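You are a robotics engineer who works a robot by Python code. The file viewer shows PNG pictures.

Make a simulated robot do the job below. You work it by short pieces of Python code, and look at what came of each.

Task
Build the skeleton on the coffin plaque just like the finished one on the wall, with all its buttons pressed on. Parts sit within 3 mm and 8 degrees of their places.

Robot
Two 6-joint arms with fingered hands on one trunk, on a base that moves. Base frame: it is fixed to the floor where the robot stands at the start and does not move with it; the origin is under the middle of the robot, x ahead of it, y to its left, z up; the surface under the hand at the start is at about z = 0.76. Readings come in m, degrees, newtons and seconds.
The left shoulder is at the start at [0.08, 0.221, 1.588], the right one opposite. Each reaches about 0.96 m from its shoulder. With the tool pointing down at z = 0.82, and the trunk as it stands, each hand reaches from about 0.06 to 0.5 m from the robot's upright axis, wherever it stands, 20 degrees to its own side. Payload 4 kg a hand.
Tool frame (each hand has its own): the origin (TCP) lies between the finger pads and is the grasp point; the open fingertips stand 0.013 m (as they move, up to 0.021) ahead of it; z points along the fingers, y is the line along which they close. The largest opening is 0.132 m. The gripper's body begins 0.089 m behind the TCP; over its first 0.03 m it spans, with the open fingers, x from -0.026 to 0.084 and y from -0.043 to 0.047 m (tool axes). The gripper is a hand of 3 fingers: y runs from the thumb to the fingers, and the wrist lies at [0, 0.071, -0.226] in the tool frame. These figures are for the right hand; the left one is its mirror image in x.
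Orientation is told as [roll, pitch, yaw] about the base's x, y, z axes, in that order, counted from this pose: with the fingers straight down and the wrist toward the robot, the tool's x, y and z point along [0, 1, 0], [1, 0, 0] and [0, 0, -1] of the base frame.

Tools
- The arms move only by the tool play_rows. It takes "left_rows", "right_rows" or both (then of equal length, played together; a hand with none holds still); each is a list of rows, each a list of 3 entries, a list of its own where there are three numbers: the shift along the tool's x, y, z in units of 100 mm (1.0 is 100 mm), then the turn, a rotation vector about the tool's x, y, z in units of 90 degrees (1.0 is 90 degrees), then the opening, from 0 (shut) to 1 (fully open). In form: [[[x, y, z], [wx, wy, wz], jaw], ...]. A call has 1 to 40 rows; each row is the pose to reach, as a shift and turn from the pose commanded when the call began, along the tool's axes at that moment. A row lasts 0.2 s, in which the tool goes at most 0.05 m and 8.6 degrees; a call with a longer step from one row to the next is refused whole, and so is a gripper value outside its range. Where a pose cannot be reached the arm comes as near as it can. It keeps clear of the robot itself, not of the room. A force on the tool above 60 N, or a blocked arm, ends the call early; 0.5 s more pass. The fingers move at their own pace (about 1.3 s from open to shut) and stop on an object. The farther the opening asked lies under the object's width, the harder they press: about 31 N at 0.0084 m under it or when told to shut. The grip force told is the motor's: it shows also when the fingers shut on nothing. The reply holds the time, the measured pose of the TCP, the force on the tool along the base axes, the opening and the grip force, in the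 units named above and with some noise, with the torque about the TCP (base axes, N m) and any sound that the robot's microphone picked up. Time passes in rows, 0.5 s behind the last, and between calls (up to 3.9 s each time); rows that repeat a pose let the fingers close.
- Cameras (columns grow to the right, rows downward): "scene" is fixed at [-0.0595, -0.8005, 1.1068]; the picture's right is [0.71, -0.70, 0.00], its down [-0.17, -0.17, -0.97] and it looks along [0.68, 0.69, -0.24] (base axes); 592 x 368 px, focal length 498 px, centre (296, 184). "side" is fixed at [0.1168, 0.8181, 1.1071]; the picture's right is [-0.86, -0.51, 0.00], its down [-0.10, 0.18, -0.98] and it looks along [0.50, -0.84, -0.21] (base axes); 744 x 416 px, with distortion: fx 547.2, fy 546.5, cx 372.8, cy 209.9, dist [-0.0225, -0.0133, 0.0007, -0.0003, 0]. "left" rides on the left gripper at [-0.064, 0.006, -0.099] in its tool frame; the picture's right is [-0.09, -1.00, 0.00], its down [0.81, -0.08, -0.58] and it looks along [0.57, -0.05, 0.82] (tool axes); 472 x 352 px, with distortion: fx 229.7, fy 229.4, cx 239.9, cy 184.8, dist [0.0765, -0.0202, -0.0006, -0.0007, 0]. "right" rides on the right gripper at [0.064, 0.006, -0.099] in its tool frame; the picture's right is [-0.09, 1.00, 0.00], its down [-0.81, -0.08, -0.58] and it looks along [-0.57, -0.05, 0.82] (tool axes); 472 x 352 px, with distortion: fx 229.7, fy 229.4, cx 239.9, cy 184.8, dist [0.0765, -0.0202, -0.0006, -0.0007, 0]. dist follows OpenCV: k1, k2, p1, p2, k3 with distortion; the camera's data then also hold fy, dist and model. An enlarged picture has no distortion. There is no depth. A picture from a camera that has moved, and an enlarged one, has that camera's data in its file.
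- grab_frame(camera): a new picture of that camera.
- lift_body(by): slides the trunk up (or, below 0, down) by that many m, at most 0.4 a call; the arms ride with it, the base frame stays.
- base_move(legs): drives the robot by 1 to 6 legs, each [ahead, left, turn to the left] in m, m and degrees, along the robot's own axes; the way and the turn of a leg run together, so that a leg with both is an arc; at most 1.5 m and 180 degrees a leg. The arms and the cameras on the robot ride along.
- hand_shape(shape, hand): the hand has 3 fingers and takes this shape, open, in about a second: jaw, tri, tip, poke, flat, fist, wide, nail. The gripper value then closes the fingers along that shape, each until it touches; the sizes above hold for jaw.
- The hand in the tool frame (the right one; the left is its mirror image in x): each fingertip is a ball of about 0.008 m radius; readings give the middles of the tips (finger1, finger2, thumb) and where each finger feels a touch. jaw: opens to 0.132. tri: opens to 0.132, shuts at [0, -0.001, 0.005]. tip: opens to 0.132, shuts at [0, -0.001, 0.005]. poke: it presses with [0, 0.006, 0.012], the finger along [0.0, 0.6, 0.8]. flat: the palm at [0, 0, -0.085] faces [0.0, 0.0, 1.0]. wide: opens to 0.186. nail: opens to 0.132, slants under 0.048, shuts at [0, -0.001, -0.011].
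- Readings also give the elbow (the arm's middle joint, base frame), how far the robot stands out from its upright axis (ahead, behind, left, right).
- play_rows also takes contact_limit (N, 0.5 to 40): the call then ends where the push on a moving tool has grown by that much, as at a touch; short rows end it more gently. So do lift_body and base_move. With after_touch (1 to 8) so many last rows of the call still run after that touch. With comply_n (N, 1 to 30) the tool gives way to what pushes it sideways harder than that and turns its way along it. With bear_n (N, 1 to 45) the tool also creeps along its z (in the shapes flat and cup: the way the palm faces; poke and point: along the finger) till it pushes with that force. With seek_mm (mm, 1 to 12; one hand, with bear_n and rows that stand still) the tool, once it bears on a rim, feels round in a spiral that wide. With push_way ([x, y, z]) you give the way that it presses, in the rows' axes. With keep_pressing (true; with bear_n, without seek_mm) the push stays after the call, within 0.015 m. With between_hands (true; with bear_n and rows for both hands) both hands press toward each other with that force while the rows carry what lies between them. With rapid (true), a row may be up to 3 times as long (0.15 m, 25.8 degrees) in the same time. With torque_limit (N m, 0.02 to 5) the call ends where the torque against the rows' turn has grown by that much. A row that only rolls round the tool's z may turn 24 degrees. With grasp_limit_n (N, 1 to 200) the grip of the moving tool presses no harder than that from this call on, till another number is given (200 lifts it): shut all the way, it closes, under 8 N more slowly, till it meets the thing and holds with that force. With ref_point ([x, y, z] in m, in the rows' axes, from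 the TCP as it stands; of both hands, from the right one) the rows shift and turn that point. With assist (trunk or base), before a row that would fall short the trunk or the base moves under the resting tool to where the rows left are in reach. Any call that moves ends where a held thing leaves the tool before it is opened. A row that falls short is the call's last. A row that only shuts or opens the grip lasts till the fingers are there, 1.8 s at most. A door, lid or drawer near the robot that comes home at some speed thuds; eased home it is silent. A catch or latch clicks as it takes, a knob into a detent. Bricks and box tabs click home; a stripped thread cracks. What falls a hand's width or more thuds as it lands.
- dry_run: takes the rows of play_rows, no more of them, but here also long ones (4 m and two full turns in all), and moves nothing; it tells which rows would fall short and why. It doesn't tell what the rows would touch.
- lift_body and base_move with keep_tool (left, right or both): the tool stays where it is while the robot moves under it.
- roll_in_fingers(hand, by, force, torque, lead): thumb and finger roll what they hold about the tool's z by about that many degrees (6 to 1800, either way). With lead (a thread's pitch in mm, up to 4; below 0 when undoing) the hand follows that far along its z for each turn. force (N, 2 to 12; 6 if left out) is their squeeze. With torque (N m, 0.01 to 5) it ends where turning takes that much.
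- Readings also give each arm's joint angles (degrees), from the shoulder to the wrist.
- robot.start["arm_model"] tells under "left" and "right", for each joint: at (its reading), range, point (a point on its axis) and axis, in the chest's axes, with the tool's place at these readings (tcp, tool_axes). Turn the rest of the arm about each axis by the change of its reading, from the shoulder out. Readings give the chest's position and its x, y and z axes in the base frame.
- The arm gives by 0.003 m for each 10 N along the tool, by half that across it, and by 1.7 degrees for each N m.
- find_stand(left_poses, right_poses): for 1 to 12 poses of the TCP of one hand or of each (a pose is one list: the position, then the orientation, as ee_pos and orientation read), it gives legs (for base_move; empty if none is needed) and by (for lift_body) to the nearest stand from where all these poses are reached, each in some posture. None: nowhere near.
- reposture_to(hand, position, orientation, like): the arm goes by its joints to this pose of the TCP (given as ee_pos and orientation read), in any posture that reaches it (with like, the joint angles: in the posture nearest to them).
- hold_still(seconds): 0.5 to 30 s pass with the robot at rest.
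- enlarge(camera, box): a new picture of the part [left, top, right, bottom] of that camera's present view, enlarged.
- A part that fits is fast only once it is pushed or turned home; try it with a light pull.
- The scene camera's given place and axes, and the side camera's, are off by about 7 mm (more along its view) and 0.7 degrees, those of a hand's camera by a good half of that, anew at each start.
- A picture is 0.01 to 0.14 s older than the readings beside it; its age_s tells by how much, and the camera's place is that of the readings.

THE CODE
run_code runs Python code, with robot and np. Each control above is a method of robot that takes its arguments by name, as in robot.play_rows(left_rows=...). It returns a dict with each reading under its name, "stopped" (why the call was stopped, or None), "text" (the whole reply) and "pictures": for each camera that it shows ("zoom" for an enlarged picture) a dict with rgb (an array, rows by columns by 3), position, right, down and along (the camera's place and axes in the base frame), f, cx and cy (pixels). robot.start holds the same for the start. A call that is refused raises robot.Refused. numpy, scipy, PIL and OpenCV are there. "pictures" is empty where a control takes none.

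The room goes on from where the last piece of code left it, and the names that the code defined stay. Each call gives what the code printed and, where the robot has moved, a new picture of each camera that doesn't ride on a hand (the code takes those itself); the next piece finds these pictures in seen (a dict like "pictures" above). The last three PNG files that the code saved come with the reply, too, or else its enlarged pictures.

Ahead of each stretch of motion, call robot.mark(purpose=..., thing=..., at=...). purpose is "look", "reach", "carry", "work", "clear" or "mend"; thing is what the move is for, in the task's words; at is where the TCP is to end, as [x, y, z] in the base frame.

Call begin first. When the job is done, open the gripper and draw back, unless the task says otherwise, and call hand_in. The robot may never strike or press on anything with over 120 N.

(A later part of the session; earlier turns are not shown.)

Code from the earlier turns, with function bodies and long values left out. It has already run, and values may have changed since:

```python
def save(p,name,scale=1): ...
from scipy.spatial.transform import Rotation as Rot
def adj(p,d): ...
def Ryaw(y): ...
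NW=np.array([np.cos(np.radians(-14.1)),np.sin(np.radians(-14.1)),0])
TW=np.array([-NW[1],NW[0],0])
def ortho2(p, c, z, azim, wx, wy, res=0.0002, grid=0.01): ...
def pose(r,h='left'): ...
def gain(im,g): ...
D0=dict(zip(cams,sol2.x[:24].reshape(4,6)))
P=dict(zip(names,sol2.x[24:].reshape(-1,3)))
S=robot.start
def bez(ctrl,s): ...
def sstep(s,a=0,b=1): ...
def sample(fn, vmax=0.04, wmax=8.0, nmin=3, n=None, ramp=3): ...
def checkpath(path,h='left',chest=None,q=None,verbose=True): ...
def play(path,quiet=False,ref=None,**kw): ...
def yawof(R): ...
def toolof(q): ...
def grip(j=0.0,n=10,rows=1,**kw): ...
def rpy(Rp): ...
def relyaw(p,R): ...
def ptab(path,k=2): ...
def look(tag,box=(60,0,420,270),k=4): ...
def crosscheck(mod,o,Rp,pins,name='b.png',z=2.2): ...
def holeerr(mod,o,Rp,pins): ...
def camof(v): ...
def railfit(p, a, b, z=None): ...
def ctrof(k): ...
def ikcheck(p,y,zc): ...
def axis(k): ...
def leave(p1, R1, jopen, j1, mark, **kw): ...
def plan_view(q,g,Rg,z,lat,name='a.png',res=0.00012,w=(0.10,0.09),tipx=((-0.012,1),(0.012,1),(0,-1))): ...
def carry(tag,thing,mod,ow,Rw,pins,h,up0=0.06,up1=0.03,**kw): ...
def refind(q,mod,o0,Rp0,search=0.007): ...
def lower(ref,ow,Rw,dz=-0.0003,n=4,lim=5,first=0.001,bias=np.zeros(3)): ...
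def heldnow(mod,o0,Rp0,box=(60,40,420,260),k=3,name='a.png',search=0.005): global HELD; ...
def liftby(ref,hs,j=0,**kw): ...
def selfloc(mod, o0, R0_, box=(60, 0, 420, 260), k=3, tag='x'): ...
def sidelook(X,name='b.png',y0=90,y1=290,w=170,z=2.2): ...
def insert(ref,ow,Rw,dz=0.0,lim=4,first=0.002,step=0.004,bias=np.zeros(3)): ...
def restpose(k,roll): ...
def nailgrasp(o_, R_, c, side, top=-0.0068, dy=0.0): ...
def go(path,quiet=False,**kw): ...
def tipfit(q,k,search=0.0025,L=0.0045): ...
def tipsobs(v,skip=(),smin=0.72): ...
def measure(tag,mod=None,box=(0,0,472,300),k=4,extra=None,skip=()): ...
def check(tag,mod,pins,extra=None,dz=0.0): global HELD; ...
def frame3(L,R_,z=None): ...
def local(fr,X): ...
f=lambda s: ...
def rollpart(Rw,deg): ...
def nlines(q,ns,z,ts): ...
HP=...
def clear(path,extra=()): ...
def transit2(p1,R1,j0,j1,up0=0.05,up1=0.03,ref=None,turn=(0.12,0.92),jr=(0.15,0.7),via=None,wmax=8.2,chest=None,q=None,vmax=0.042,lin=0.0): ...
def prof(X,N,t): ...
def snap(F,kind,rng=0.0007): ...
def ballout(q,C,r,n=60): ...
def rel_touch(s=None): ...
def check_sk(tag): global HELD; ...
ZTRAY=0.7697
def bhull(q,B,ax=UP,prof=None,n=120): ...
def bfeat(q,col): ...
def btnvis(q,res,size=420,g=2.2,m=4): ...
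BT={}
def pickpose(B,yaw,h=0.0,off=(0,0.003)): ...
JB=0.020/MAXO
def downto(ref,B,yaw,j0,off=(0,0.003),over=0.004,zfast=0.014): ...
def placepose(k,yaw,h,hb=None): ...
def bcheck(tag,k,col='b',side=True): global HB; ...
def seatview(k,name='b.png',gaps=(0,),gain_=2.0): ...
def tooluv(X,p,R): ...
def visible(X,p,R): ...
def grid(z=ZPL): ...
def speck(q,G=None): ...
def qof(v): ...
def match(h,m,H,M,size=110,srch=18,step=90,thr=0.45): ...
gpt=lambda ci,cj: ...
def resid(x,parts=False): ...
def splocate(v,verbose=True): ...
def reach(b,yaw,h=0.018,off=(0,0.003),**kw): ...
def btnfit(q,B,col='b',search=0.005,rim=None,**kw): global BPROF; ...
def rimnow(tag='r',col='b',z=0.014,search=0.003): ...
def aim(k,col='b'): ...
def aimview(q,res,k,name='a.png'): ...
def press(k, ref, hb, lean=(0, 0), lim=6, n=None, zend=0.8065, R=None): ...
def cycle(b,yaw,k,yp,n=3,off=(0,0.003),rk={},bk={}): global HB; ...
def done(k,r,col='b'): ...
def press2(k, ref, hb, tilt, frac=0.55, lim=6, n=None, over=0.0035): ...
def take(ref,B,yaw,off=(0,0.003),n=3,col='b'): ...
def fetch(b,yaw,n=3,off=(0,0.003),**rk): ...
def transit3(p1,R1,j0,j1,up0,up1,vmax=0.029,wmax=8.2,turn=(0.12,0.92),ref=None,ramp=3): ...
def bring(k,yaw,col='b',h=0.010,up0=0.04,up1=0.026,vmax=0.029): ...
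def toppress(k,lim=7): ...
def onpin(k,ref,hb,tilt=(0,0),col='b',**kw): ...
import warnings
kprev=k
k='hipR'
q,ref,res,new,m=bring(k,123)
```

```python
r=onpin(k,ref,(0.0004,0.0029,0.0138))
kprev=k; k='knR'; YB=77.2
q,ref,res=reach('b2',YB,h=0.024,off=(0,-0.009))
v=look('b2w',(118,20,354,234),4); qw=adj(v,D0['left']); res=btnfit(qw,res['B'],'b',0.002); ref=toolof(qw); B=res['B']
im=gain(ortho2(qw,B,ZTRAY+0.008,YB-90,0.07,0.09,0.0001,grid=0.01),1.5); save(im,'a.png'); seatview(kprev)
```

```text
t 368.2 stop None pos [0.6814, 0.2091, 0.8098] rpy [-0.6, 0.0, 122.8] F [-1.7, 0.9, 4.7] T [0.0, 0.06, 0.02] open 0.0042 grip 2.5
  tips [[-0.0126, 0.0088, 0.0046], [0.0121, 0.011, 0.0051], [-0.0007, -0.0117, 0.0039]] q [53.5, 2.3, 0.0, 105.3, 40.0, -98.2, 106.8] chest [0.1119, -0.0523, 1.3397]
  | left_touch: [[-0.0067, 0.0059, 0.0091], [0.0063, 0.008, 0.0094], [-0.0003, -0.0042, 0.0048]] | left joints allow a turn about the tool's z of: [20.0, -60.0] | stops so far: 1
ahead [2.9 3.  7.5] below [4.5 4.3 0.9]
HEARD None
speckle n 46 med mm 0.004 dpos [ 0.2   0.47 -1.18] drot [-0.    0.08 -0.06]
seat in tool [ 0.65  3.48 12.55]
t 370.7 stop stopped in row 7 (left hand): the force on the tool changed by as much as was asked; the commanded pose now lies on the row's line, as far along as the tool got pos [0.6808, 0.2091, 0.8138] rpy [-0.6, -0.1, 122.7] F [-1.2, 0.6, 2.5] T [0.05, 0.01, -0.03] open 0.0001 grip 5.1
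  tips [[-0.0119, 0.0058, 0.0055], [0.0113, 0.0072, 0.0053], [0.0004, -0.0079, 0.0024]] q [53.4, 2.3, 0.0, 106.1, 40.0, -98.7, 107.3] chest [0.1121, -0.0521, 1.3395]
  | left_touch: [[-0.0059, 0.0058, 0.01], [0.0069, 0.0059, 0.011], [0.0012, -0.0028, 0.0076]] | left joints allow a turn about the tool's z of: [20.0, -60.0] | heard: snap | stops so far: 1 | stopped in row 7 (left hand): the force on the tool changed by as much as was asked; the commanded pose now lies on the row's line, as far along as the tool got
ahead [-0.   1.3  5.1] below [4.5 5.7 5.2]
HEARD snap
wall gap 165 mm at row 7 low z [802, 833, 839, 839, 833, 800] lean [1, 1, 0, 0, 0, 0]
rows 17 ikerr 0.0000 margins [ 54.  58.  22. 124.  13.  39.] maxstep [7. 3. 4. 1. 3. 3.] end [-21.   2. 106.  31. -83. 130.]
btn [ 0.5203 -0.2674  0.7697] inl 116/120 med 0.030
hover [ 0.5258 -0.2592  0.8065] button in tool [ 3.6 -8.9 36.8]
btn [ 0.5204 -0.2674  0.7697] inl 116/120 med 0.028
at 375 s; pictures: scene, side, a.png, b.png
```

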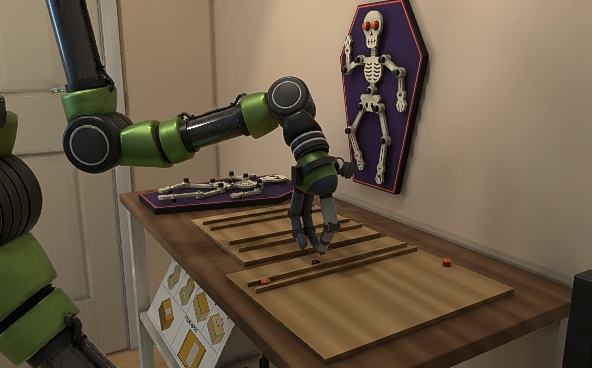

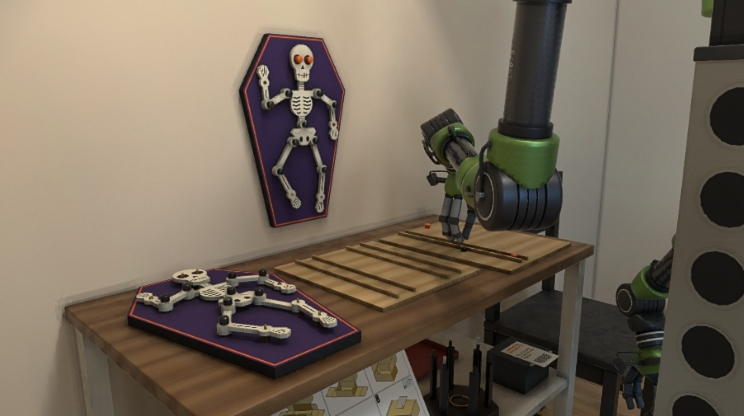

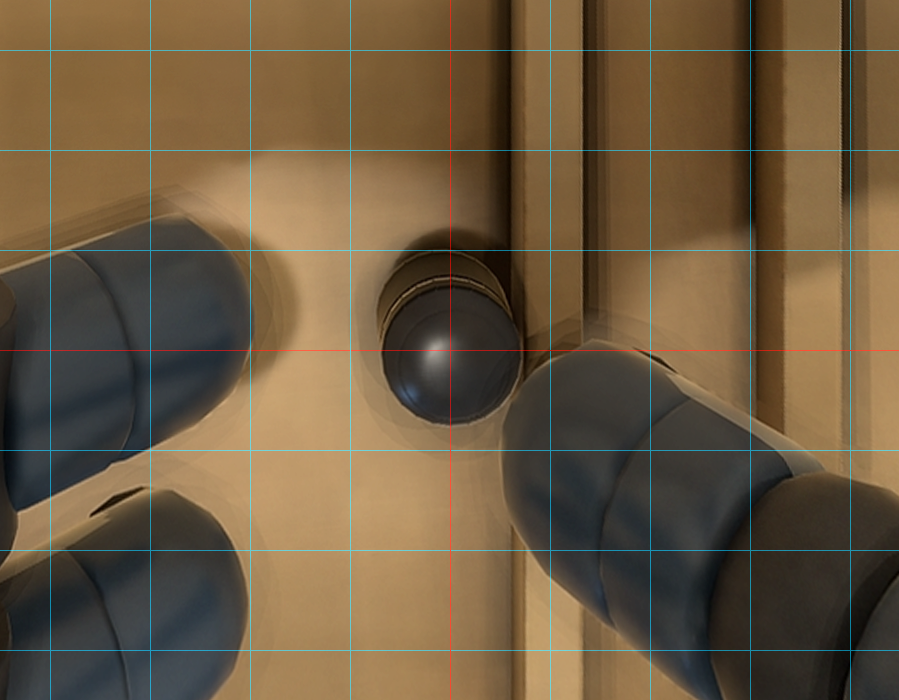

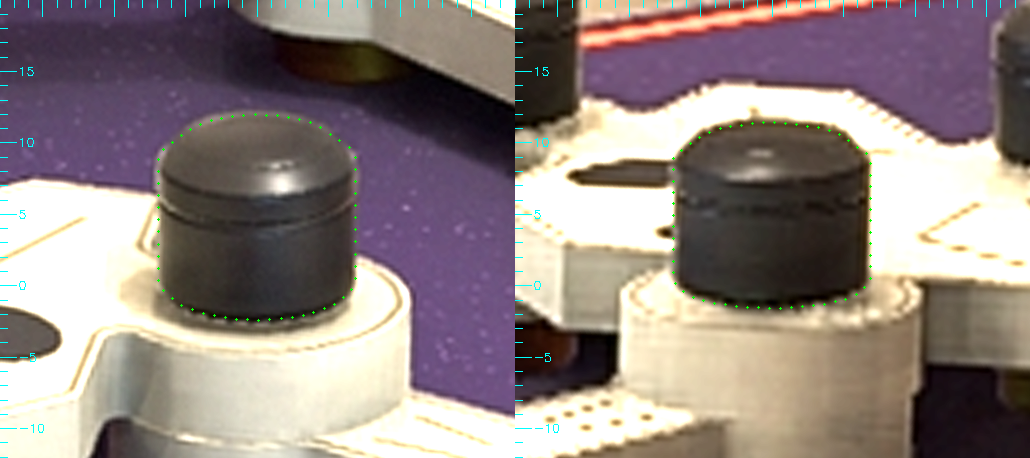

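```python
p1,R1=pickpose(B,YB,0,(0,-0.0099)); zt=0.7913; h0=ref[0][2]-zt
robot.mark(purpose='reach',thing='black button beside the rail',at=[float(p1[0]),float(p1[1]),zt])
r=play([(np.r_[p1[:2],zt+x],R1,JB) for x in (h0-0.002,0.008,0.004,0.0015,-0.0005,-0.0025)],ref=ref,contact_limit=2,grasp_limit_n=3); rel_touch()
v=look('b2t',(118,58,354,234),4); q=adj(v,D0['left']); ref=toolof(q); res=btnfit(q,B,'b',0.003); print(ref[0],'in tool',np.round(ref[1].T@(res['B']-ref[0])*1000,2))
save(btnvis(q,res,600,1.8,16),'a.png'); sidelook(B+[0,0,0.008],'b.png',w=130,z=2.6,y0=110,y1=270)
```

```text
t 377.2 stop stopped in row 6 (left hand): the force on the tool changed by as much as was asked; the commanded pose now lies on the row's line, as far along as the tool got pos [0.5221, -0.2565, 0.7911] rpy [-0.1, -0.2, 77.2] F [0.8, -0.6, -0.4] T [0.01, 0.02, 0.01] open 0.0206 grip 0.0
  tips [[-0.0118, 0.0179, 0.0053], [0.0115, 0.0181, 0.0049], [0.0004, -0.0187, 0.0033]] q [-20.8, 0.8, 0.0, 104.2, 31.5, -80.2, 127.9] chest [0.1112, -0.0541, 1.3414]
  | left joints allow a turn about the tool's z of: [60.0, -40.0] | stops so far: 1 | stopped in row 6 (left hand): the force on the tool changed by as much as was asked; the commanded pose now lies on the row's line, as far along as the tool got
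no touch
btn [ 0.5197 -0.2677  0.7697] inl 64/120 med 0.047
[ 0.5227 -0.2569  0.7917] in tool [  0.51 -11.31  21.96]
at 377 s; pictures: scene, side, a.png, b.png
```

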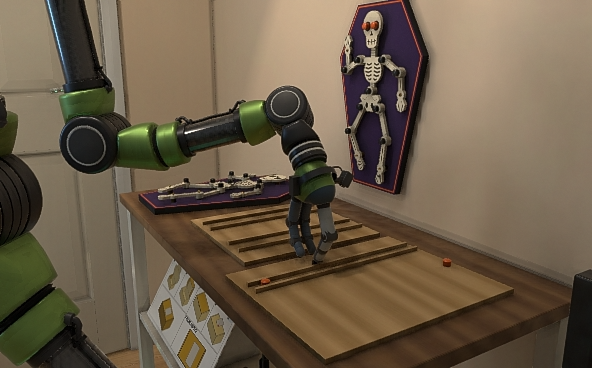

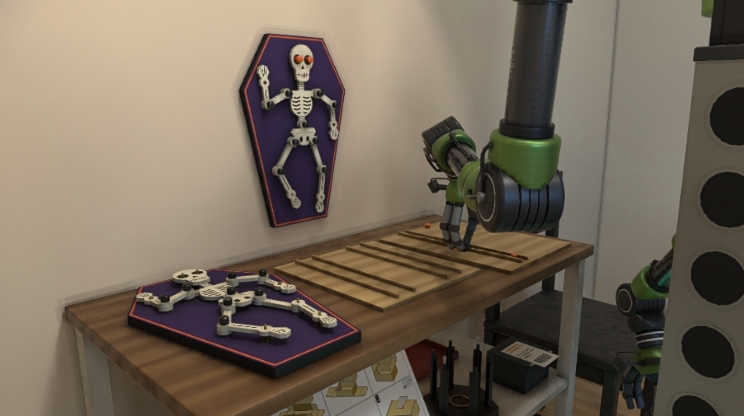

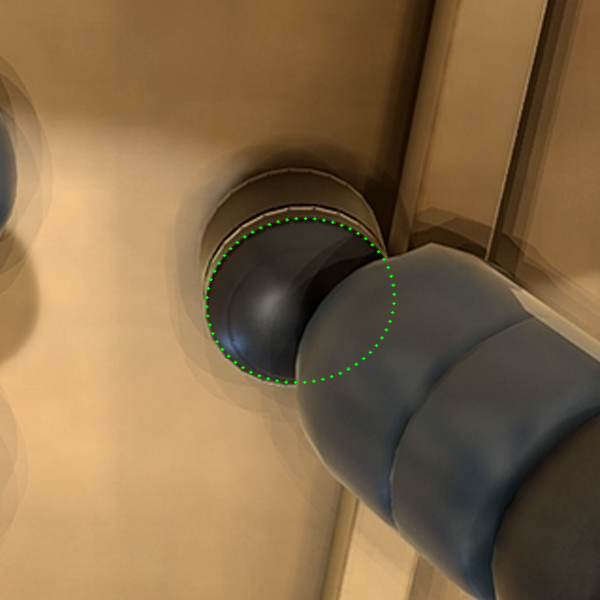

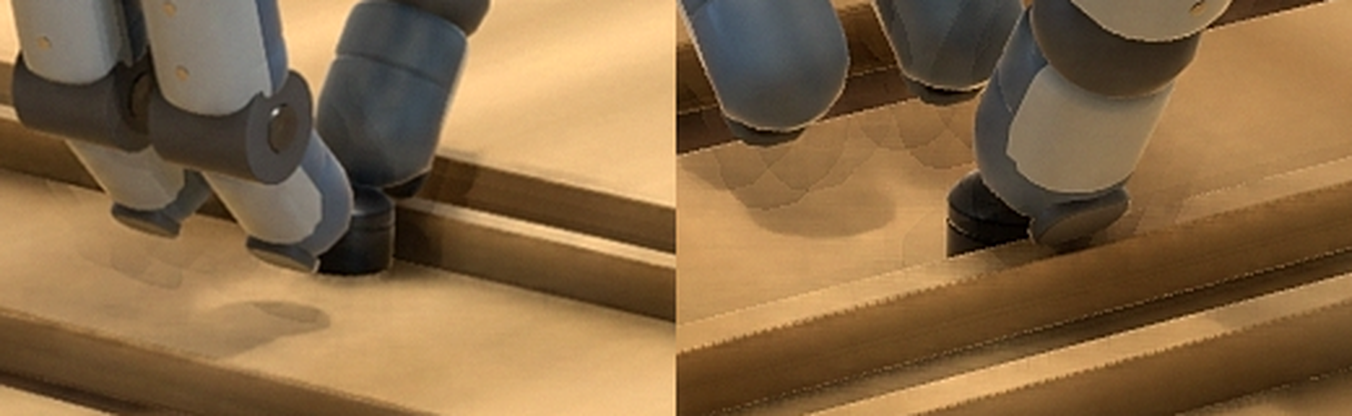

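```python
p0,Rr=ref; yv=Ryaw(YB)[:,1]; xv=Ryaw(YB)[:,0]
robot.mark(purpose='work',thing='black button, slid clear of the rail',at=(p0+0.027*yv).tolist())
r=play([(p0+s*yv+0.0003*xv+[0,0,0.0004],Rr,JB) for s in (0.002,0.006,0.0105,0.015,0.0195,0.024,0.027)],ref=ref,contact_limit=3); rel_touch()
v=look('b2u',(118,58,354,234),4); q=adj(v,D0['left']); ref=toolof(q); res=btnfit(q,np.r_[(ref[0]+ref[1]@np.array([0,-0.013,0.022]))[:2],ZTRAY],'b',0.007); print(ref[0],'in tool',np.round(ref[1].T@(res['B']-ref[0])*1000,2),'moved',np.round(Ryaw(YB).T@(res['B']-B)*1000,1))
save(btnvis(q,res,600,1.8,22),'a.png'); sidelook(res['B']+[0,0,0.008],'b.png',w=130,z=2.6,y0=110,y1=270)
```

```text
t 379.0 stop None pos [0.528, -0.23, 0.7932] rpy [-0.1, -0.1, 77.2] F [-0.3, 0.4, 0.7] T [0.01, 0.03, -0.01] open 0.0207 grip 0.0
  tips [[-0.0118, 0.0179, 0.0053], [0.0115, 0.0181, 0.0049], [0.0004, -0.0187, 0.0033]] q [-17.4, -1.6, 0.0, 106.8, 32.8, -82.1, 125.3] chest [0.1111, -0.0539, 1.3415]
  | left_touch: [-, -, [-0.0002, -0.0166, 0.0121]] | left joints allow a turn about the tool's z of: [50.0, -40.0] | stops so far: 1
ahead [nan nan 2.1] below [nan nan 8.8]
btn [ 0.5251 -0.2434  0.7697] inl 76/120 med 0.018
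[ 0.5283 -0.231   0.7918] in tool [  0.49 -12.85  22.09] moved [ 0.7 24.4  0. ]
at 379 s; pictures: scene, side, a.png, b.png
```

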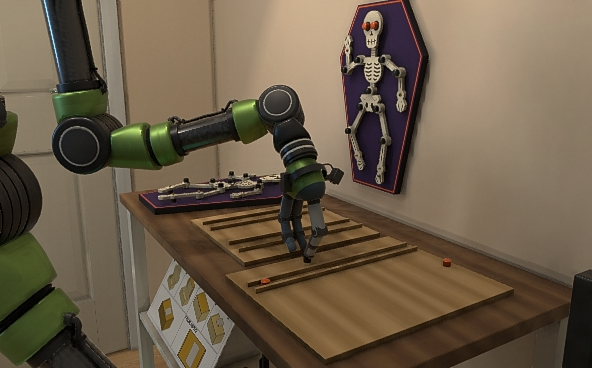

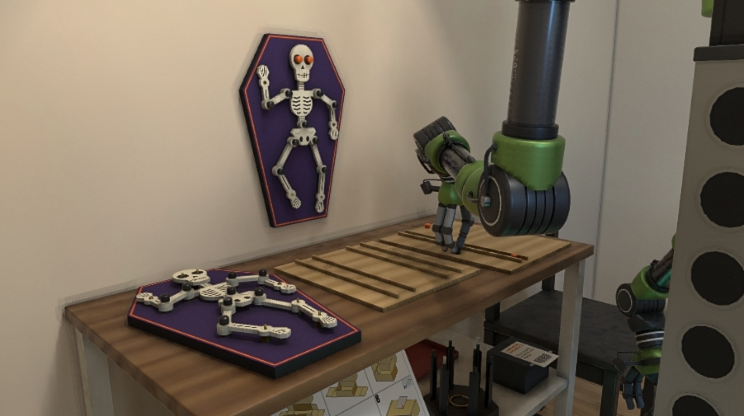

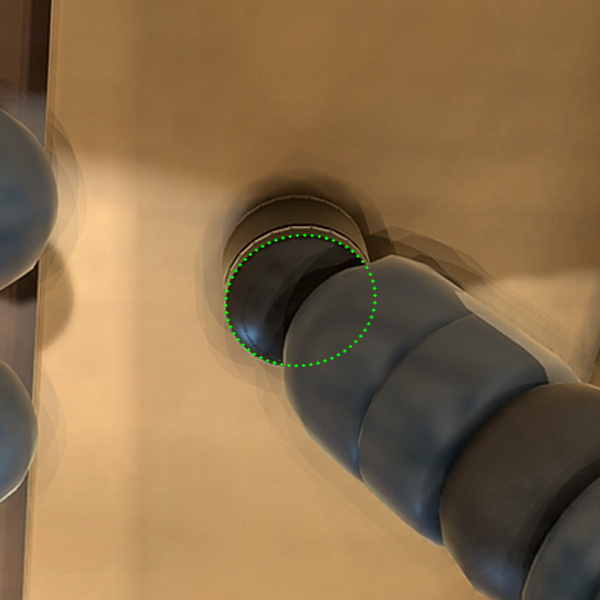

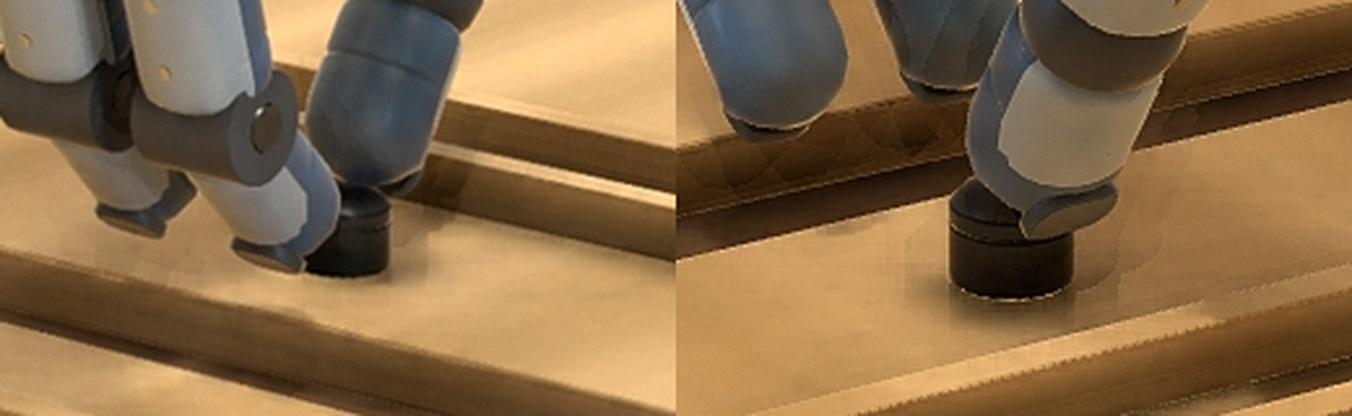

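```python
B=res['B']; BT['b2']=B; p0,Rr=ref; p1,R1=pickpose(B,YB,0,(0,0.002)); p1[2]=0.7833
robot.mark(purpose='reach',thing='black button',at=p1.tolist())
def mix(u,z): return np.r_[(p0+(p1-p0)*u)[:2],z]
path=[(mix(0.12,p0[2]+0.0025),R1,JB),(mix(0.45,p0[2]+0.003),R1,JB),(mix(0.8,p0[2]+0.001),R1,JB),(mix(1,p0[2]-0.002),R1,JB)]+[(p1+[0,0,x],R1,JB) for x in (0.003,0.0005,-0.0012,-0.003)]
r=play(path,ref=ref,contact_limit=2.5,grasp_limit_n=3)
def close(n=3,col='b'):
    r=grip(0.0,n,bear_n=2); rel_touch()
    if S['left_grasp_force']<1.8: r=liftby(pose(S),[0.0007,0.0007,0.0007],grasp_limit_n=n); rel_touch()
    v=look('g',(177,117,295,205),4); q=adj(v,D0['left']); ref=toolof(q); res=btnfit(q,np.r_[(ref[0]+ref[1]@np.array([0,0.002,0.014]))[:2],ZTRAY],col,0.004); print('in tool',np.round(ref[1].T@(res['B']-ref[0])*1000,2))
    save(btnvis(q,res,457,1.8,12),'c.png'); sidelook(res['B'],'a.png',w=130,z=2.2,y0=110,y1=270); return q,ref,res
q,ref,res=close()
```

```text
t 381.2 stop stopped in row 8 (left hand): the force on the tool changed by as much as was asked; the commanded pose now lies on the row's line, as far along as the tool got pos [0.5251, -0.2457, 0.7835] rpy [0.1, 0.2, 77.2] F [0.0, -1.3, 0.1] T [0.0, 0.0, 0.03] open 0.0209 grip 0.1
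  tips [[-0.0118, 0.0179, 0.0053], [0.0115, 0.0181, 0.0049], [0.0004, -0.0187, 0.0033]] q [-19.1, -0.5, 0.0, 104.1, 32.7, -79.8, 125.9] chest [0.1113, -0.0541, 1.3414]
  | left joints allow a turn about the tool's z of: [60.0, -40.0] | stops so far: 1 | stopped in row 8 (left hand): the force on the tool changed by as much as was asked; the commanded pose now lies on the row's line, as far along as the tool got
t 382.5 stop None pos [0.525, -0.2458, 0.7836] rpy [0.1, 0.2, 77.2] F [-0.8, -0.6, 2.1] T [-0.05, -0.01, 0.01] open 0.0031 grip 3.0
  tips [[-0.0126, 0.0094, 0.0046], [0.0124, 0.0086, 0.0053], [0.0001, -0.0124, 0.0038]] q [-19.1, -0.5, 0.0, 104.1, 32.7, -79.8, 125.9] chest [0.1111, -0.054, 1.3415]
  | left_touch: [[-0.0075, 0.0057, 0.0089], [0.006, 0.0056, 0.0059], [0.0006, -0.0051, 0.006]] | left joints allow a turn about the tool's z of: [60.0, -40.0] | stops so far: 1
ahead [3.7 3.  7.3] below [4.3 0.6 2.2]
btn [ 0.524  -0.2442  0.7697] inl 62/120 med 0.076
in tool [ 0.28  1.58 14.  ]
at 383 s; pictures: scene, side, c.png, a.png
```

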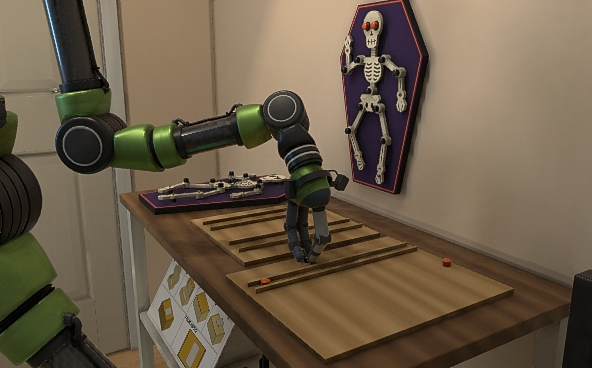

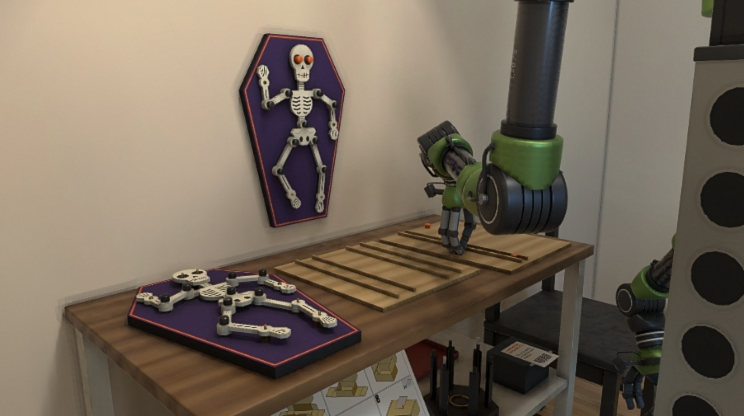

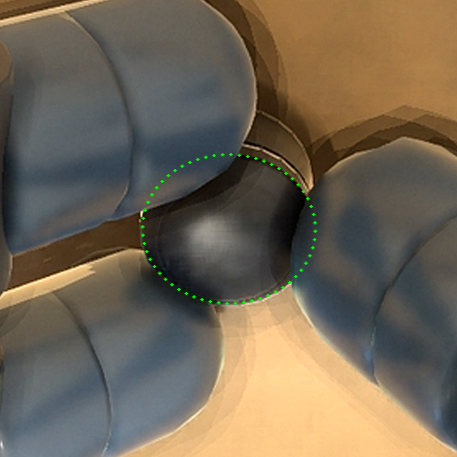

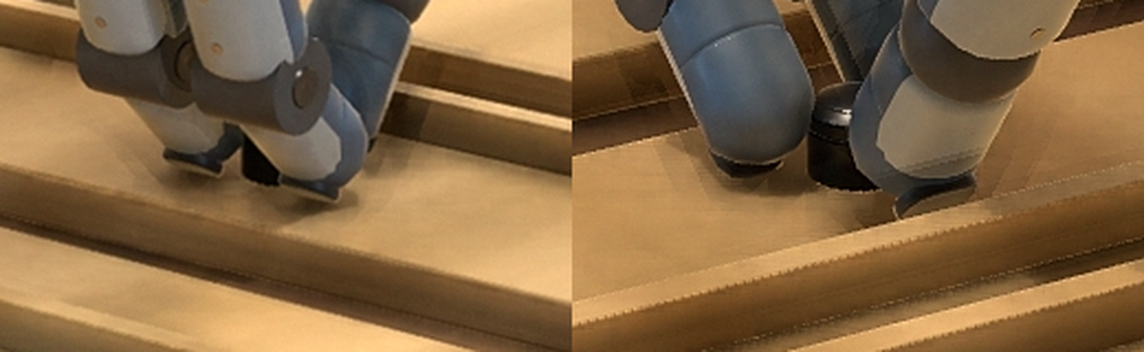

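```python
HB=np.array([0.0003,0.0016,0.0138])
q,ref,res,new,m=bring(k,128,vmax=0.026); aimview(q,res,k)
```

```text
wall gap 183 mm at row 2 low z [776, 804, 813, 820, 824, 828, 828, 812] lean [0, 0, 0, 0, 0, 0, 0, 0]
rows 22 ikerr 0.0000 margins [ 50.  52.  19. 124.  12.  44.] maxstep [5. 2. 4. 1. 2. 1.] end [  57.   -7.  119.   40. -101.  111.]
t 388.0 stop None pos [0.609, 0.202, 0.8262] rpy [0.1, -0.1, 127.7] F [-0.2, 0.5, 0.0] T [0.01, -0.01, 0.03] open 0.0039 grip 2.6
  tips [[-0.0126, 0.0094, 0.0046], [0.0124, 0.0086, 0.0053], [0.0001, -0.0111, 0.0043]] q [57.6, -7.9, 0.0, 119.0, 40.2, -100.7, 110.2] chest [0.112, -0.053, 1.3419]
  | left_touch: [[-0.0059, 0.0058, 0.0059], [0.0062, 0.0046, 0.0063], [0.0004, -0.0039, 0.0068]] | left joints allow a turn about the tool's z of: [20.0, -60.0] | stops so far: 1
ahead [3.6 4.  7.2] below [1.3 1.  2.5]
speckle n 59 med mm 0.005 dpos [ 0.86 -0.24  0.05] drot [-0.09  0.03 -0.06]
rim in tool [-0.51  2.57 13.8 ] n 29 expected [ 0.3  1.6 13.8] pin in tool [-0.13  2.41 23.6 ]
at 388 s; pictures: scene, side, a.png
```

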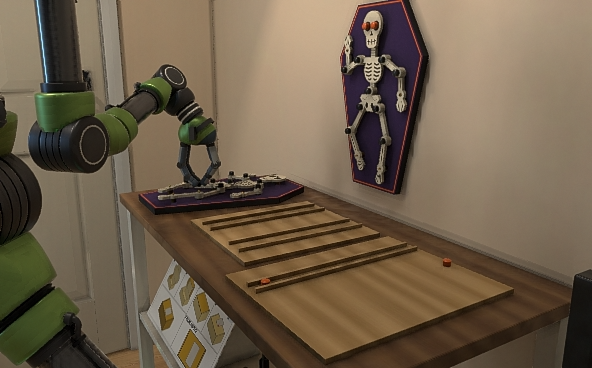

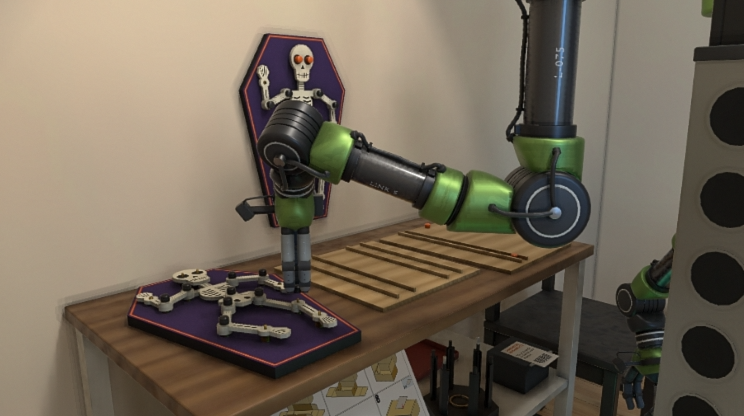

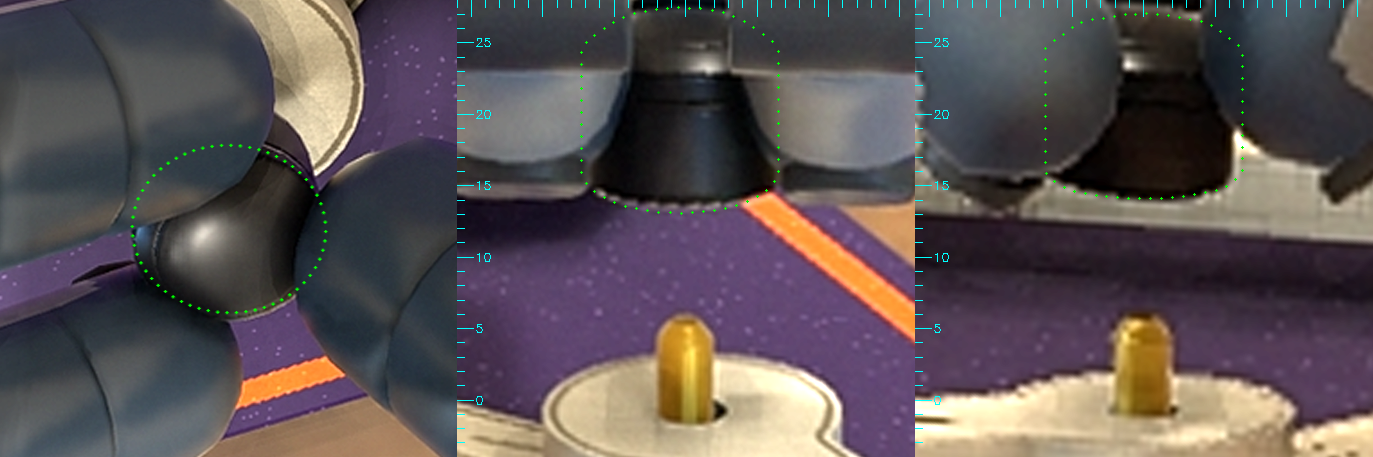

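```python
r=onpin(k,ref,(-0.00025,0.003,0.0136),tilt=(2.2,-2.8),frac=0.0)
kprev=k; k='eyeR'
q,ref,res=fetch('o2',96); seatview(kprev)
```

```text
t 390.0 stop None pos [0.6088, 0.2033, 0.8086] rpy [0.0, -0.1, 127.7] F [-1.1, -0.5, 4.2] T [-0.01, 0.03, -0.04] open 0.0041 grip 3.1
  tips [[-0.0125, 0.0079, 0.0038], [0.0124, 0.0086, 0.0053], [0.0001, -0.0111, 0.0043]] q [57.7, -8.5, 0.0, 116.6, 40.0, -98.5, 108.1] chest [0.1116, -0.0533, 1.342]
  | left_touch: [[-0.0057, 0.0058, 0.0056], [0.007, 0.0062, 0.0069], [0.0004, -0.0039, 0.0048]] | left joints allow a turn about the tool's z of: [20.0, -60.0] | heard: snap | stops so far: 1
ahead [2.1 2.4 7.2] below [1.8 1.6 0.5]
HEARD snap
wall gap 29 mm at row 19 low z [797, 826, 833, 834, 832, 827, 794] lean [0, 0, 0, 0, 0, 0, 0]
rows 20 ikerr 0.0000 margins [ 50.  57.  23. 124.  15.  25.] maxstep [ 7.  6. 10.  2.  5.  4.] end [-21.  38.  52.  25. -58. 139.]
btn [ 0.6785 -0.4215  0.7697] inl 103/120 med 0.039
hover [ 0.6816 -0.4244  0.7972] button in tool [ 2.7  3.2 27.5]
t 396.9 stop stopped in row 6 (left hand): the force on the tool changed by as much as was asked; the commanded pose now lies on the row's line, as far along as the tool got pos [0.6786, -0.4228, 0.783] rpy [0.2, -0.2, 96.1] F [-0.5, -0.3, 0.7] T [0.02, 0.02, -0.03] open 0.0209 grip 0.1
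  tips [[-0.0115, 0.0189, 0.006], [0.0118, 0.0179, 0.0045], [-0.0005, -0.0193, 0.0039]] q [-21.3, 36.9, 0.0, 50.5, 26.0, -55.6, 137.3] chest [0.1121, -0.054, 1.3397]
  | left joints allow a turn about the tool's z of: [40.0, -20.0] | stops so far: 1 | stopped in row 6 (left hand): the force on the tool changed by as much as was asked; the commanded pose now lies on the row's line, as far along as the tool got
t 398.8 stop None pos [0.679, -0.4228, 0.7829] rpy [0.2, -0.2, 96.1] F [0.7, -0.2, 2.1] T [0.03, 0.03, -0.03] open 0.0043 grip 2.8
  tips [[-0.0118, 0.0098, 0.0049], [0.0121, 0.0087, 0.0053], [0.0002, -0.0108, 0.004]] q [-21.3, 37.0, 0.0, 50.3, 26.0, -55.4, 137.2] chest [0.1118, -0.0537, 1.3398]
  | left_touch: [[-0.0076, 0.0069, 0.007], [0.0072, 0.0055, 0.0079], [-0.0017, -0.0057, 0.007]] | left joints allow a turn about the tool's z of: [40.0, -20.0] | stops so far: 1
ahead [2.9 3.2 5.1] below [2.1 2.6 3. ]
btn [ 0.6785 -0.4211  0.7697] inl 48/120 med 0.083
in tool [ 0.06  2.8  13.39]
at 399 s; pictures: scene, side, c.png, a.png, b.png
```

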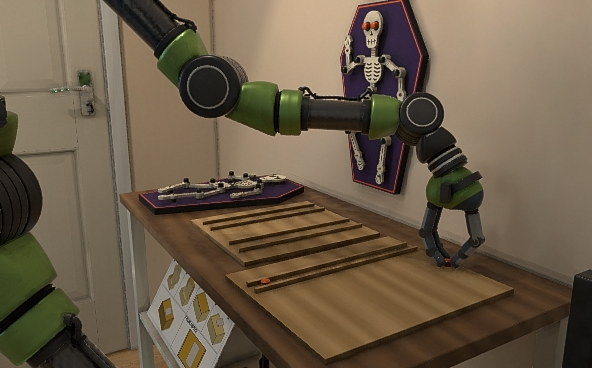

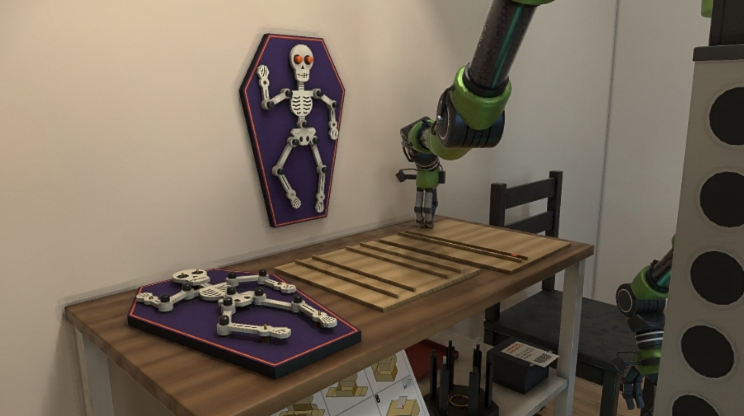

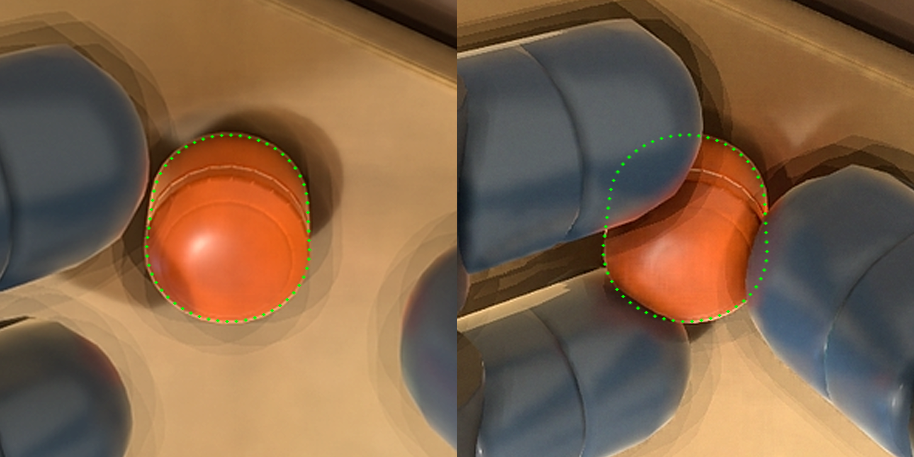

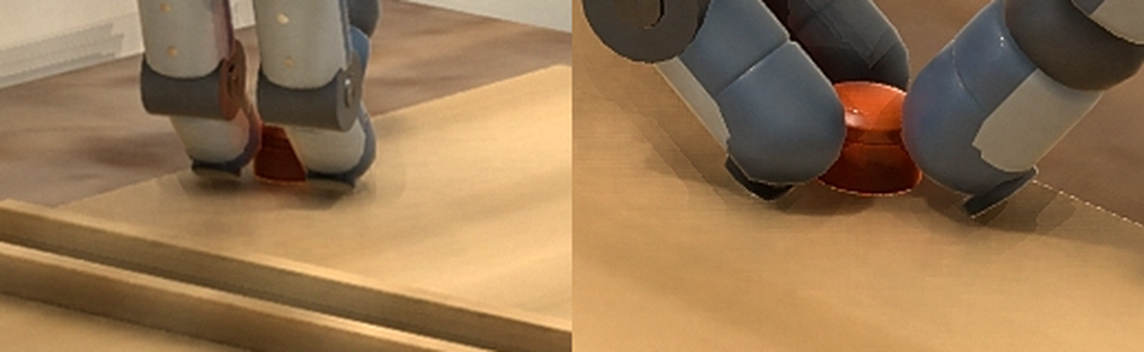

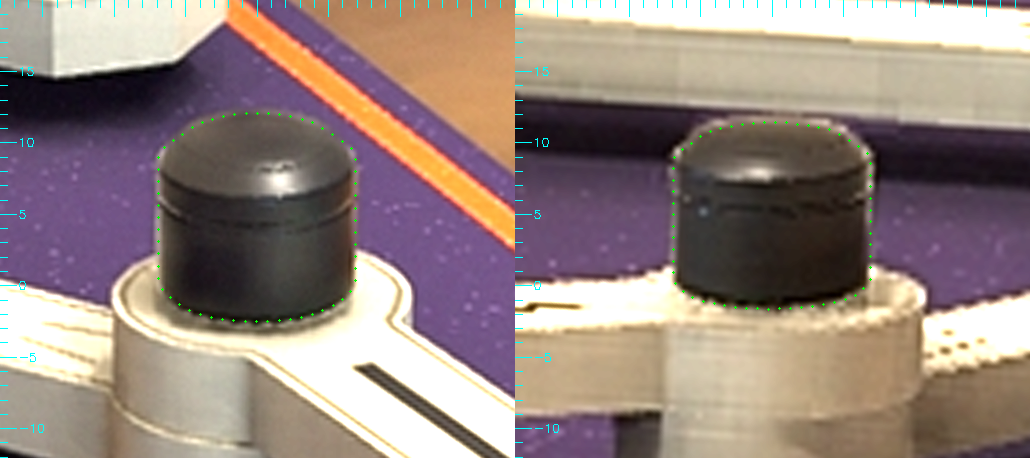

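```python
def transit3(p1,R1,j0,j1,up0,up1,vmax=0.029,wmax=8.2,turn=(0.12,0.92),ref=None,ramp=3,bow=np.zeros(3)):
    p0,Rr=ref or pose(S); (r0,a0),(r1,a1)=relyaw(p0,Rr),relyaw(p1,R1); dy=(r1+a1)-(r0+a0); y0=yawof(Rr)
    t0=Rot.from_matrix(Ryaw(y0).T@Rr).as_rotvec(); t1=Rot.from_matrix(Ryaw(y0+dy).T@R1).as_rotvec()
    A=p0+[0,0,up0]; B=p1+[0,0,up1]; ctrl=[p0,A,A,B,B,p1]
    def fn(s):
        u=sstep(s,*turn); w=10*s**3-15*s**4+6*s**5
        return bez(ctrl,s)+bow*4*w*(1-w),Ryaw(y0+dy*u)@Rot.from_rotvec(t0*(1-u)+t1*u).as_matrix(),j0+(j1-j0)*s
    return sample(fn,vmax=vmax,wmax=wmax,ramp=ramp)
HB=np.array([0.0002,0.0028,0.0138]); YP=140
p1,R1=placepose(k,YP,0.010); path=transit3(p1,R1,0,0,0.04,0.028,turn=(0.1,0.7),bow=-0.055*NW); clear(path); checkpath(path); ptab(path,2)
gaps=[min((0.833 if -0.06-r_<(p+R@np.array(c))@TW<0.215+r_ else 0.872)-(p+R@np.array(c))@NW-r_ for c,r_ in HP) for p,R,j in path]; print(np.round(np.array(gaps)*1000))
assert min(gaps)>0.02
robot.mark(purpose='carry',thing='orange button',at=placepose(k,YP,-0.0057)[0].tolist())
r=go(path); rel_touch(); assert r['stopped'] is None
q,ref,res,new,m=aim(k,'o'); aimview(q,res,k)
```

```text
wall gap 23 mm at row 25 low z [776, 802, 811, 817, 822, 826, 829, 830, 816] lean [0, 0, 0, 0, 0, 0, 0, 0, 0]
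rows 26 ikerr 0.0000 margins [ 65.  73.  41. 132.  33.  18.] maxstep [4. 4. 9. 2. 4. 4.] end [ 42.  24.  80.  32. -79. 128.]
[[679, -422, 791, 0, 0, 96], [677, -386, 811, 0, 0, 99], [677, -330, 820, 0, 0, 106], [681, -273, 825, 0, 0, 112], [688, -217, 829, 0, 0, 118], [698, -160, 833, 0, 0, 124], [712, -105, 836, 0, 0, 129], [730, -51, 839, 0, 0, 133], [751, 2, 841, 0, 0, 137], [775, 54, 843, 0, 0, 139], [802, 104, 844, 0, 0, 140], [832, 153, 842, 0, 0, 140], [851, 181, 830, 0, 0, 140], [851, 182, 826, 0, 0, 140]]
[29. 32. 41. 50. 58. 66. 35. 41. 47. 52. 56. 57. 55. 52. 49. 44. 39. 34. 27. 59. 52. 44. 35. 27. 23. 23.]
rows 26 ikerr 0.0000 margins [ 65.  73.  41. 132.  33.  18.] maxstep [4. 4. 9. 2. 4. 4.] end [ 42.  24.  80.  32. -79. 128.]
t 405.1 stop None pos [0.851, 0.1818, 0.8247] rpy [0.0, 0.3, 140.1] F [-0.2, 0.0, -0.7] T [0.02, 0.01, 0.01] open 0.0049 grip 3.3
  tips [[-0.0118, 0.0098, 0.0049], [0.0121, 0.0087, 0.0053], [0.0002, -0.0108, 0.004]] q [42.2, 23.0, 0.0, 80.0, 32.1, -78.4, 126.8] chest [0.113, -0.0524, 1.3406]
  | left_touch: [[-0.0059, 0.0068, 0.0062], [0.006, 0.0063, 0.006], [0.0005, -0.0038, 0.0056]] | left joints allow a turn about the tool's z of: [70.0, -40.0] | stops so far: 1
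ahead [3.  2.4 7. ] below [1.3 0.7 1.6]
speckle n 41 med mm 0.005 dpos [ 1.2  -0.32 -0.06] drot [-0.05 -0.02  0.03]
rim in tool [ 0.07  3.1  13.8 ] n 51 expected [ 0.2  2.8 13.8] pin in tool [-0.71  4.48 22.22]
at 405 s; pictures: scene, side, a.png
```

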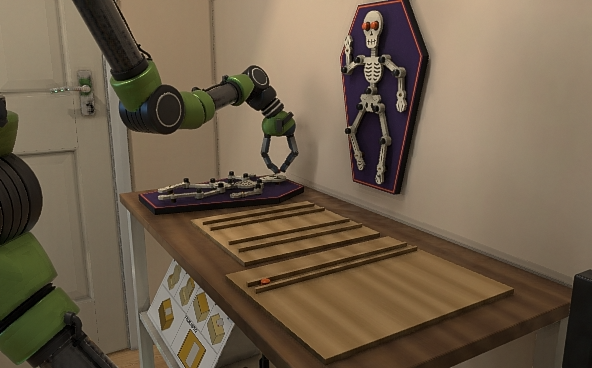

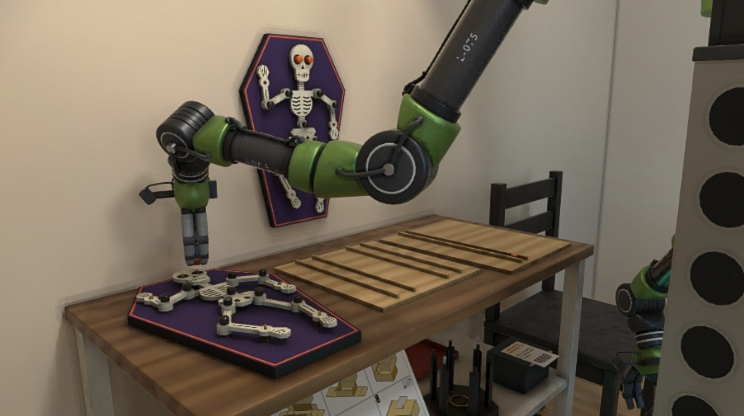

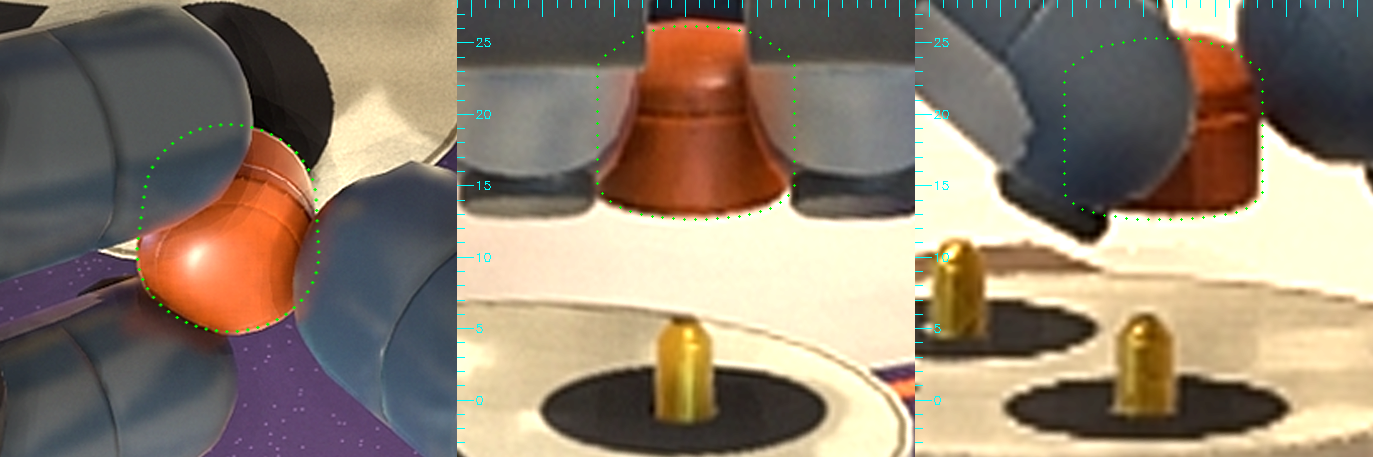

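```python
def onpin(k,ref,hb,tilt=(0,0),col='b',over=0.0035,**kw):
    r=press2(k,ref,hb,tilt,over=over,**kw)
    if r.get('heard')!='snap':
        v=look('s',(0,0,472,352),4); q,n=splocate(v); rf=toolof(q); x=rf[1].T@(np.r_[P[k][:2],0.7961]-rf[0]); print('seat in tool',np.round(x*1000,2))
        if x[2]>0.0155 or np.linalg.norm(x[:2]-np.asarray(hb)[:2])>0.002: seatview(k); raise Exception('not down')
        r=toppress(k)
    done(k,r,col); return r
r=onpin(k,ref,(-0.0001,0.0032,0.0136),col='o',over=0.003); seatview(k)
# plan the sweep to the last button
YO=167.2; pO,RO=pickpose(BT['o1'],YO,0.03,(0,-0.009)); print(ikcheck(pO,YO,1.341),[ (y,ikcheck(placepose('eyeL',y,0)[0],y,1.341)) for y in (-100,-110,-120)])
```

```text
t 406.8 stop None pos [0.8503, 0.1828, 0.8098] rpy [0.0, 0.3, 140.1] F [0.5, 0.6, 2.6] T [0.03, 0.02, -0.01] open 0.0054 grip 3.1
  tips [[-0.0118, 0.0098, 0.0049], [0.0121, 0.0087, 0.0053], [0.0003, -0.0094, 0.0045]] q [42.3, 22.7, 0.0, 77.9, 32.5, -76.4, 125.3] chest [0.1127, -0.0524, 1.3406]
  | left_touch: [[-0.0061, 0.0067, 0.0066], [0.0077, 0.0075, 0.0082], [-0.0012, -0.0036, 0.0058]] | left joints allow a turn about the tool's z of: [80.0, -40.0] | stops so far: 1
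ahead [3.1 1.2 5.8] below [1.7 2.9 1.3]
HEARD None
speckle n 44 med mm 0.006 dpos [ 0.99 -0.72  0.  ] drot [-0.06  0.05  0.07]
seat in tool [-0.71  3.26 12.68]
t 409.5 stop stopped in row 6 (left hand): the force on the tool changed by as much as was asked; the commanded pose now lies on the row's line, as far along as the tool got pos [0.8513, 0.1834, 0.8135] rpy [0.0, 0.2, 140.1] F [-1.0, 0.0, 2.8] T [0.0, -0.02, 0.0] open 0.0 grip 4.8
  tips [[-0.0123, 0.0082, 0.0046], [0.0114, 0.0035, 0.0037], [-0.0001, -0.0074, 0.0025]] q [42.3, 22.9, 0.0, 78.5, 32.3, -77.1, 125.8] chest [0.1125, -0.0526, 1.3405]
  | left_touch: [[-0.0071, 0.0057, 0.0118], [0.0059, 0.0026, 0.0081], [0.0024, -0.0017, 0.0069]] | left joints allow a turn about the tool's z of: [80.0, -40.0] | heard: snap | stops so far: 1 | stopped in row 6 (left hand): the force on the tool changed by as much as was asked; the commanded pose now lies on the row's line, as far along as the tool got
ahead [2.5 0.9 5.7] below [7.2 4.4 4.4]
HEARD snap
{'D': 0.46, 'q6': 93, 'q7': -118, 'rel': -110, 'wall': 370} [(-100, {'D': 0.631, 'q6': 88, 'q7': -107, 'rel': -104, 'wall': 34}), (-110, {'D': 0.621, 'q6': 83, 'q7': -115, 'rel': -115, 'wall': 43}), (-120, {'D': 0.612, 'q6': 77, 'q7': -125, 'rel': -125, 'wall': 43})]
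at 409 s; pictures: scene, side, b.png
```

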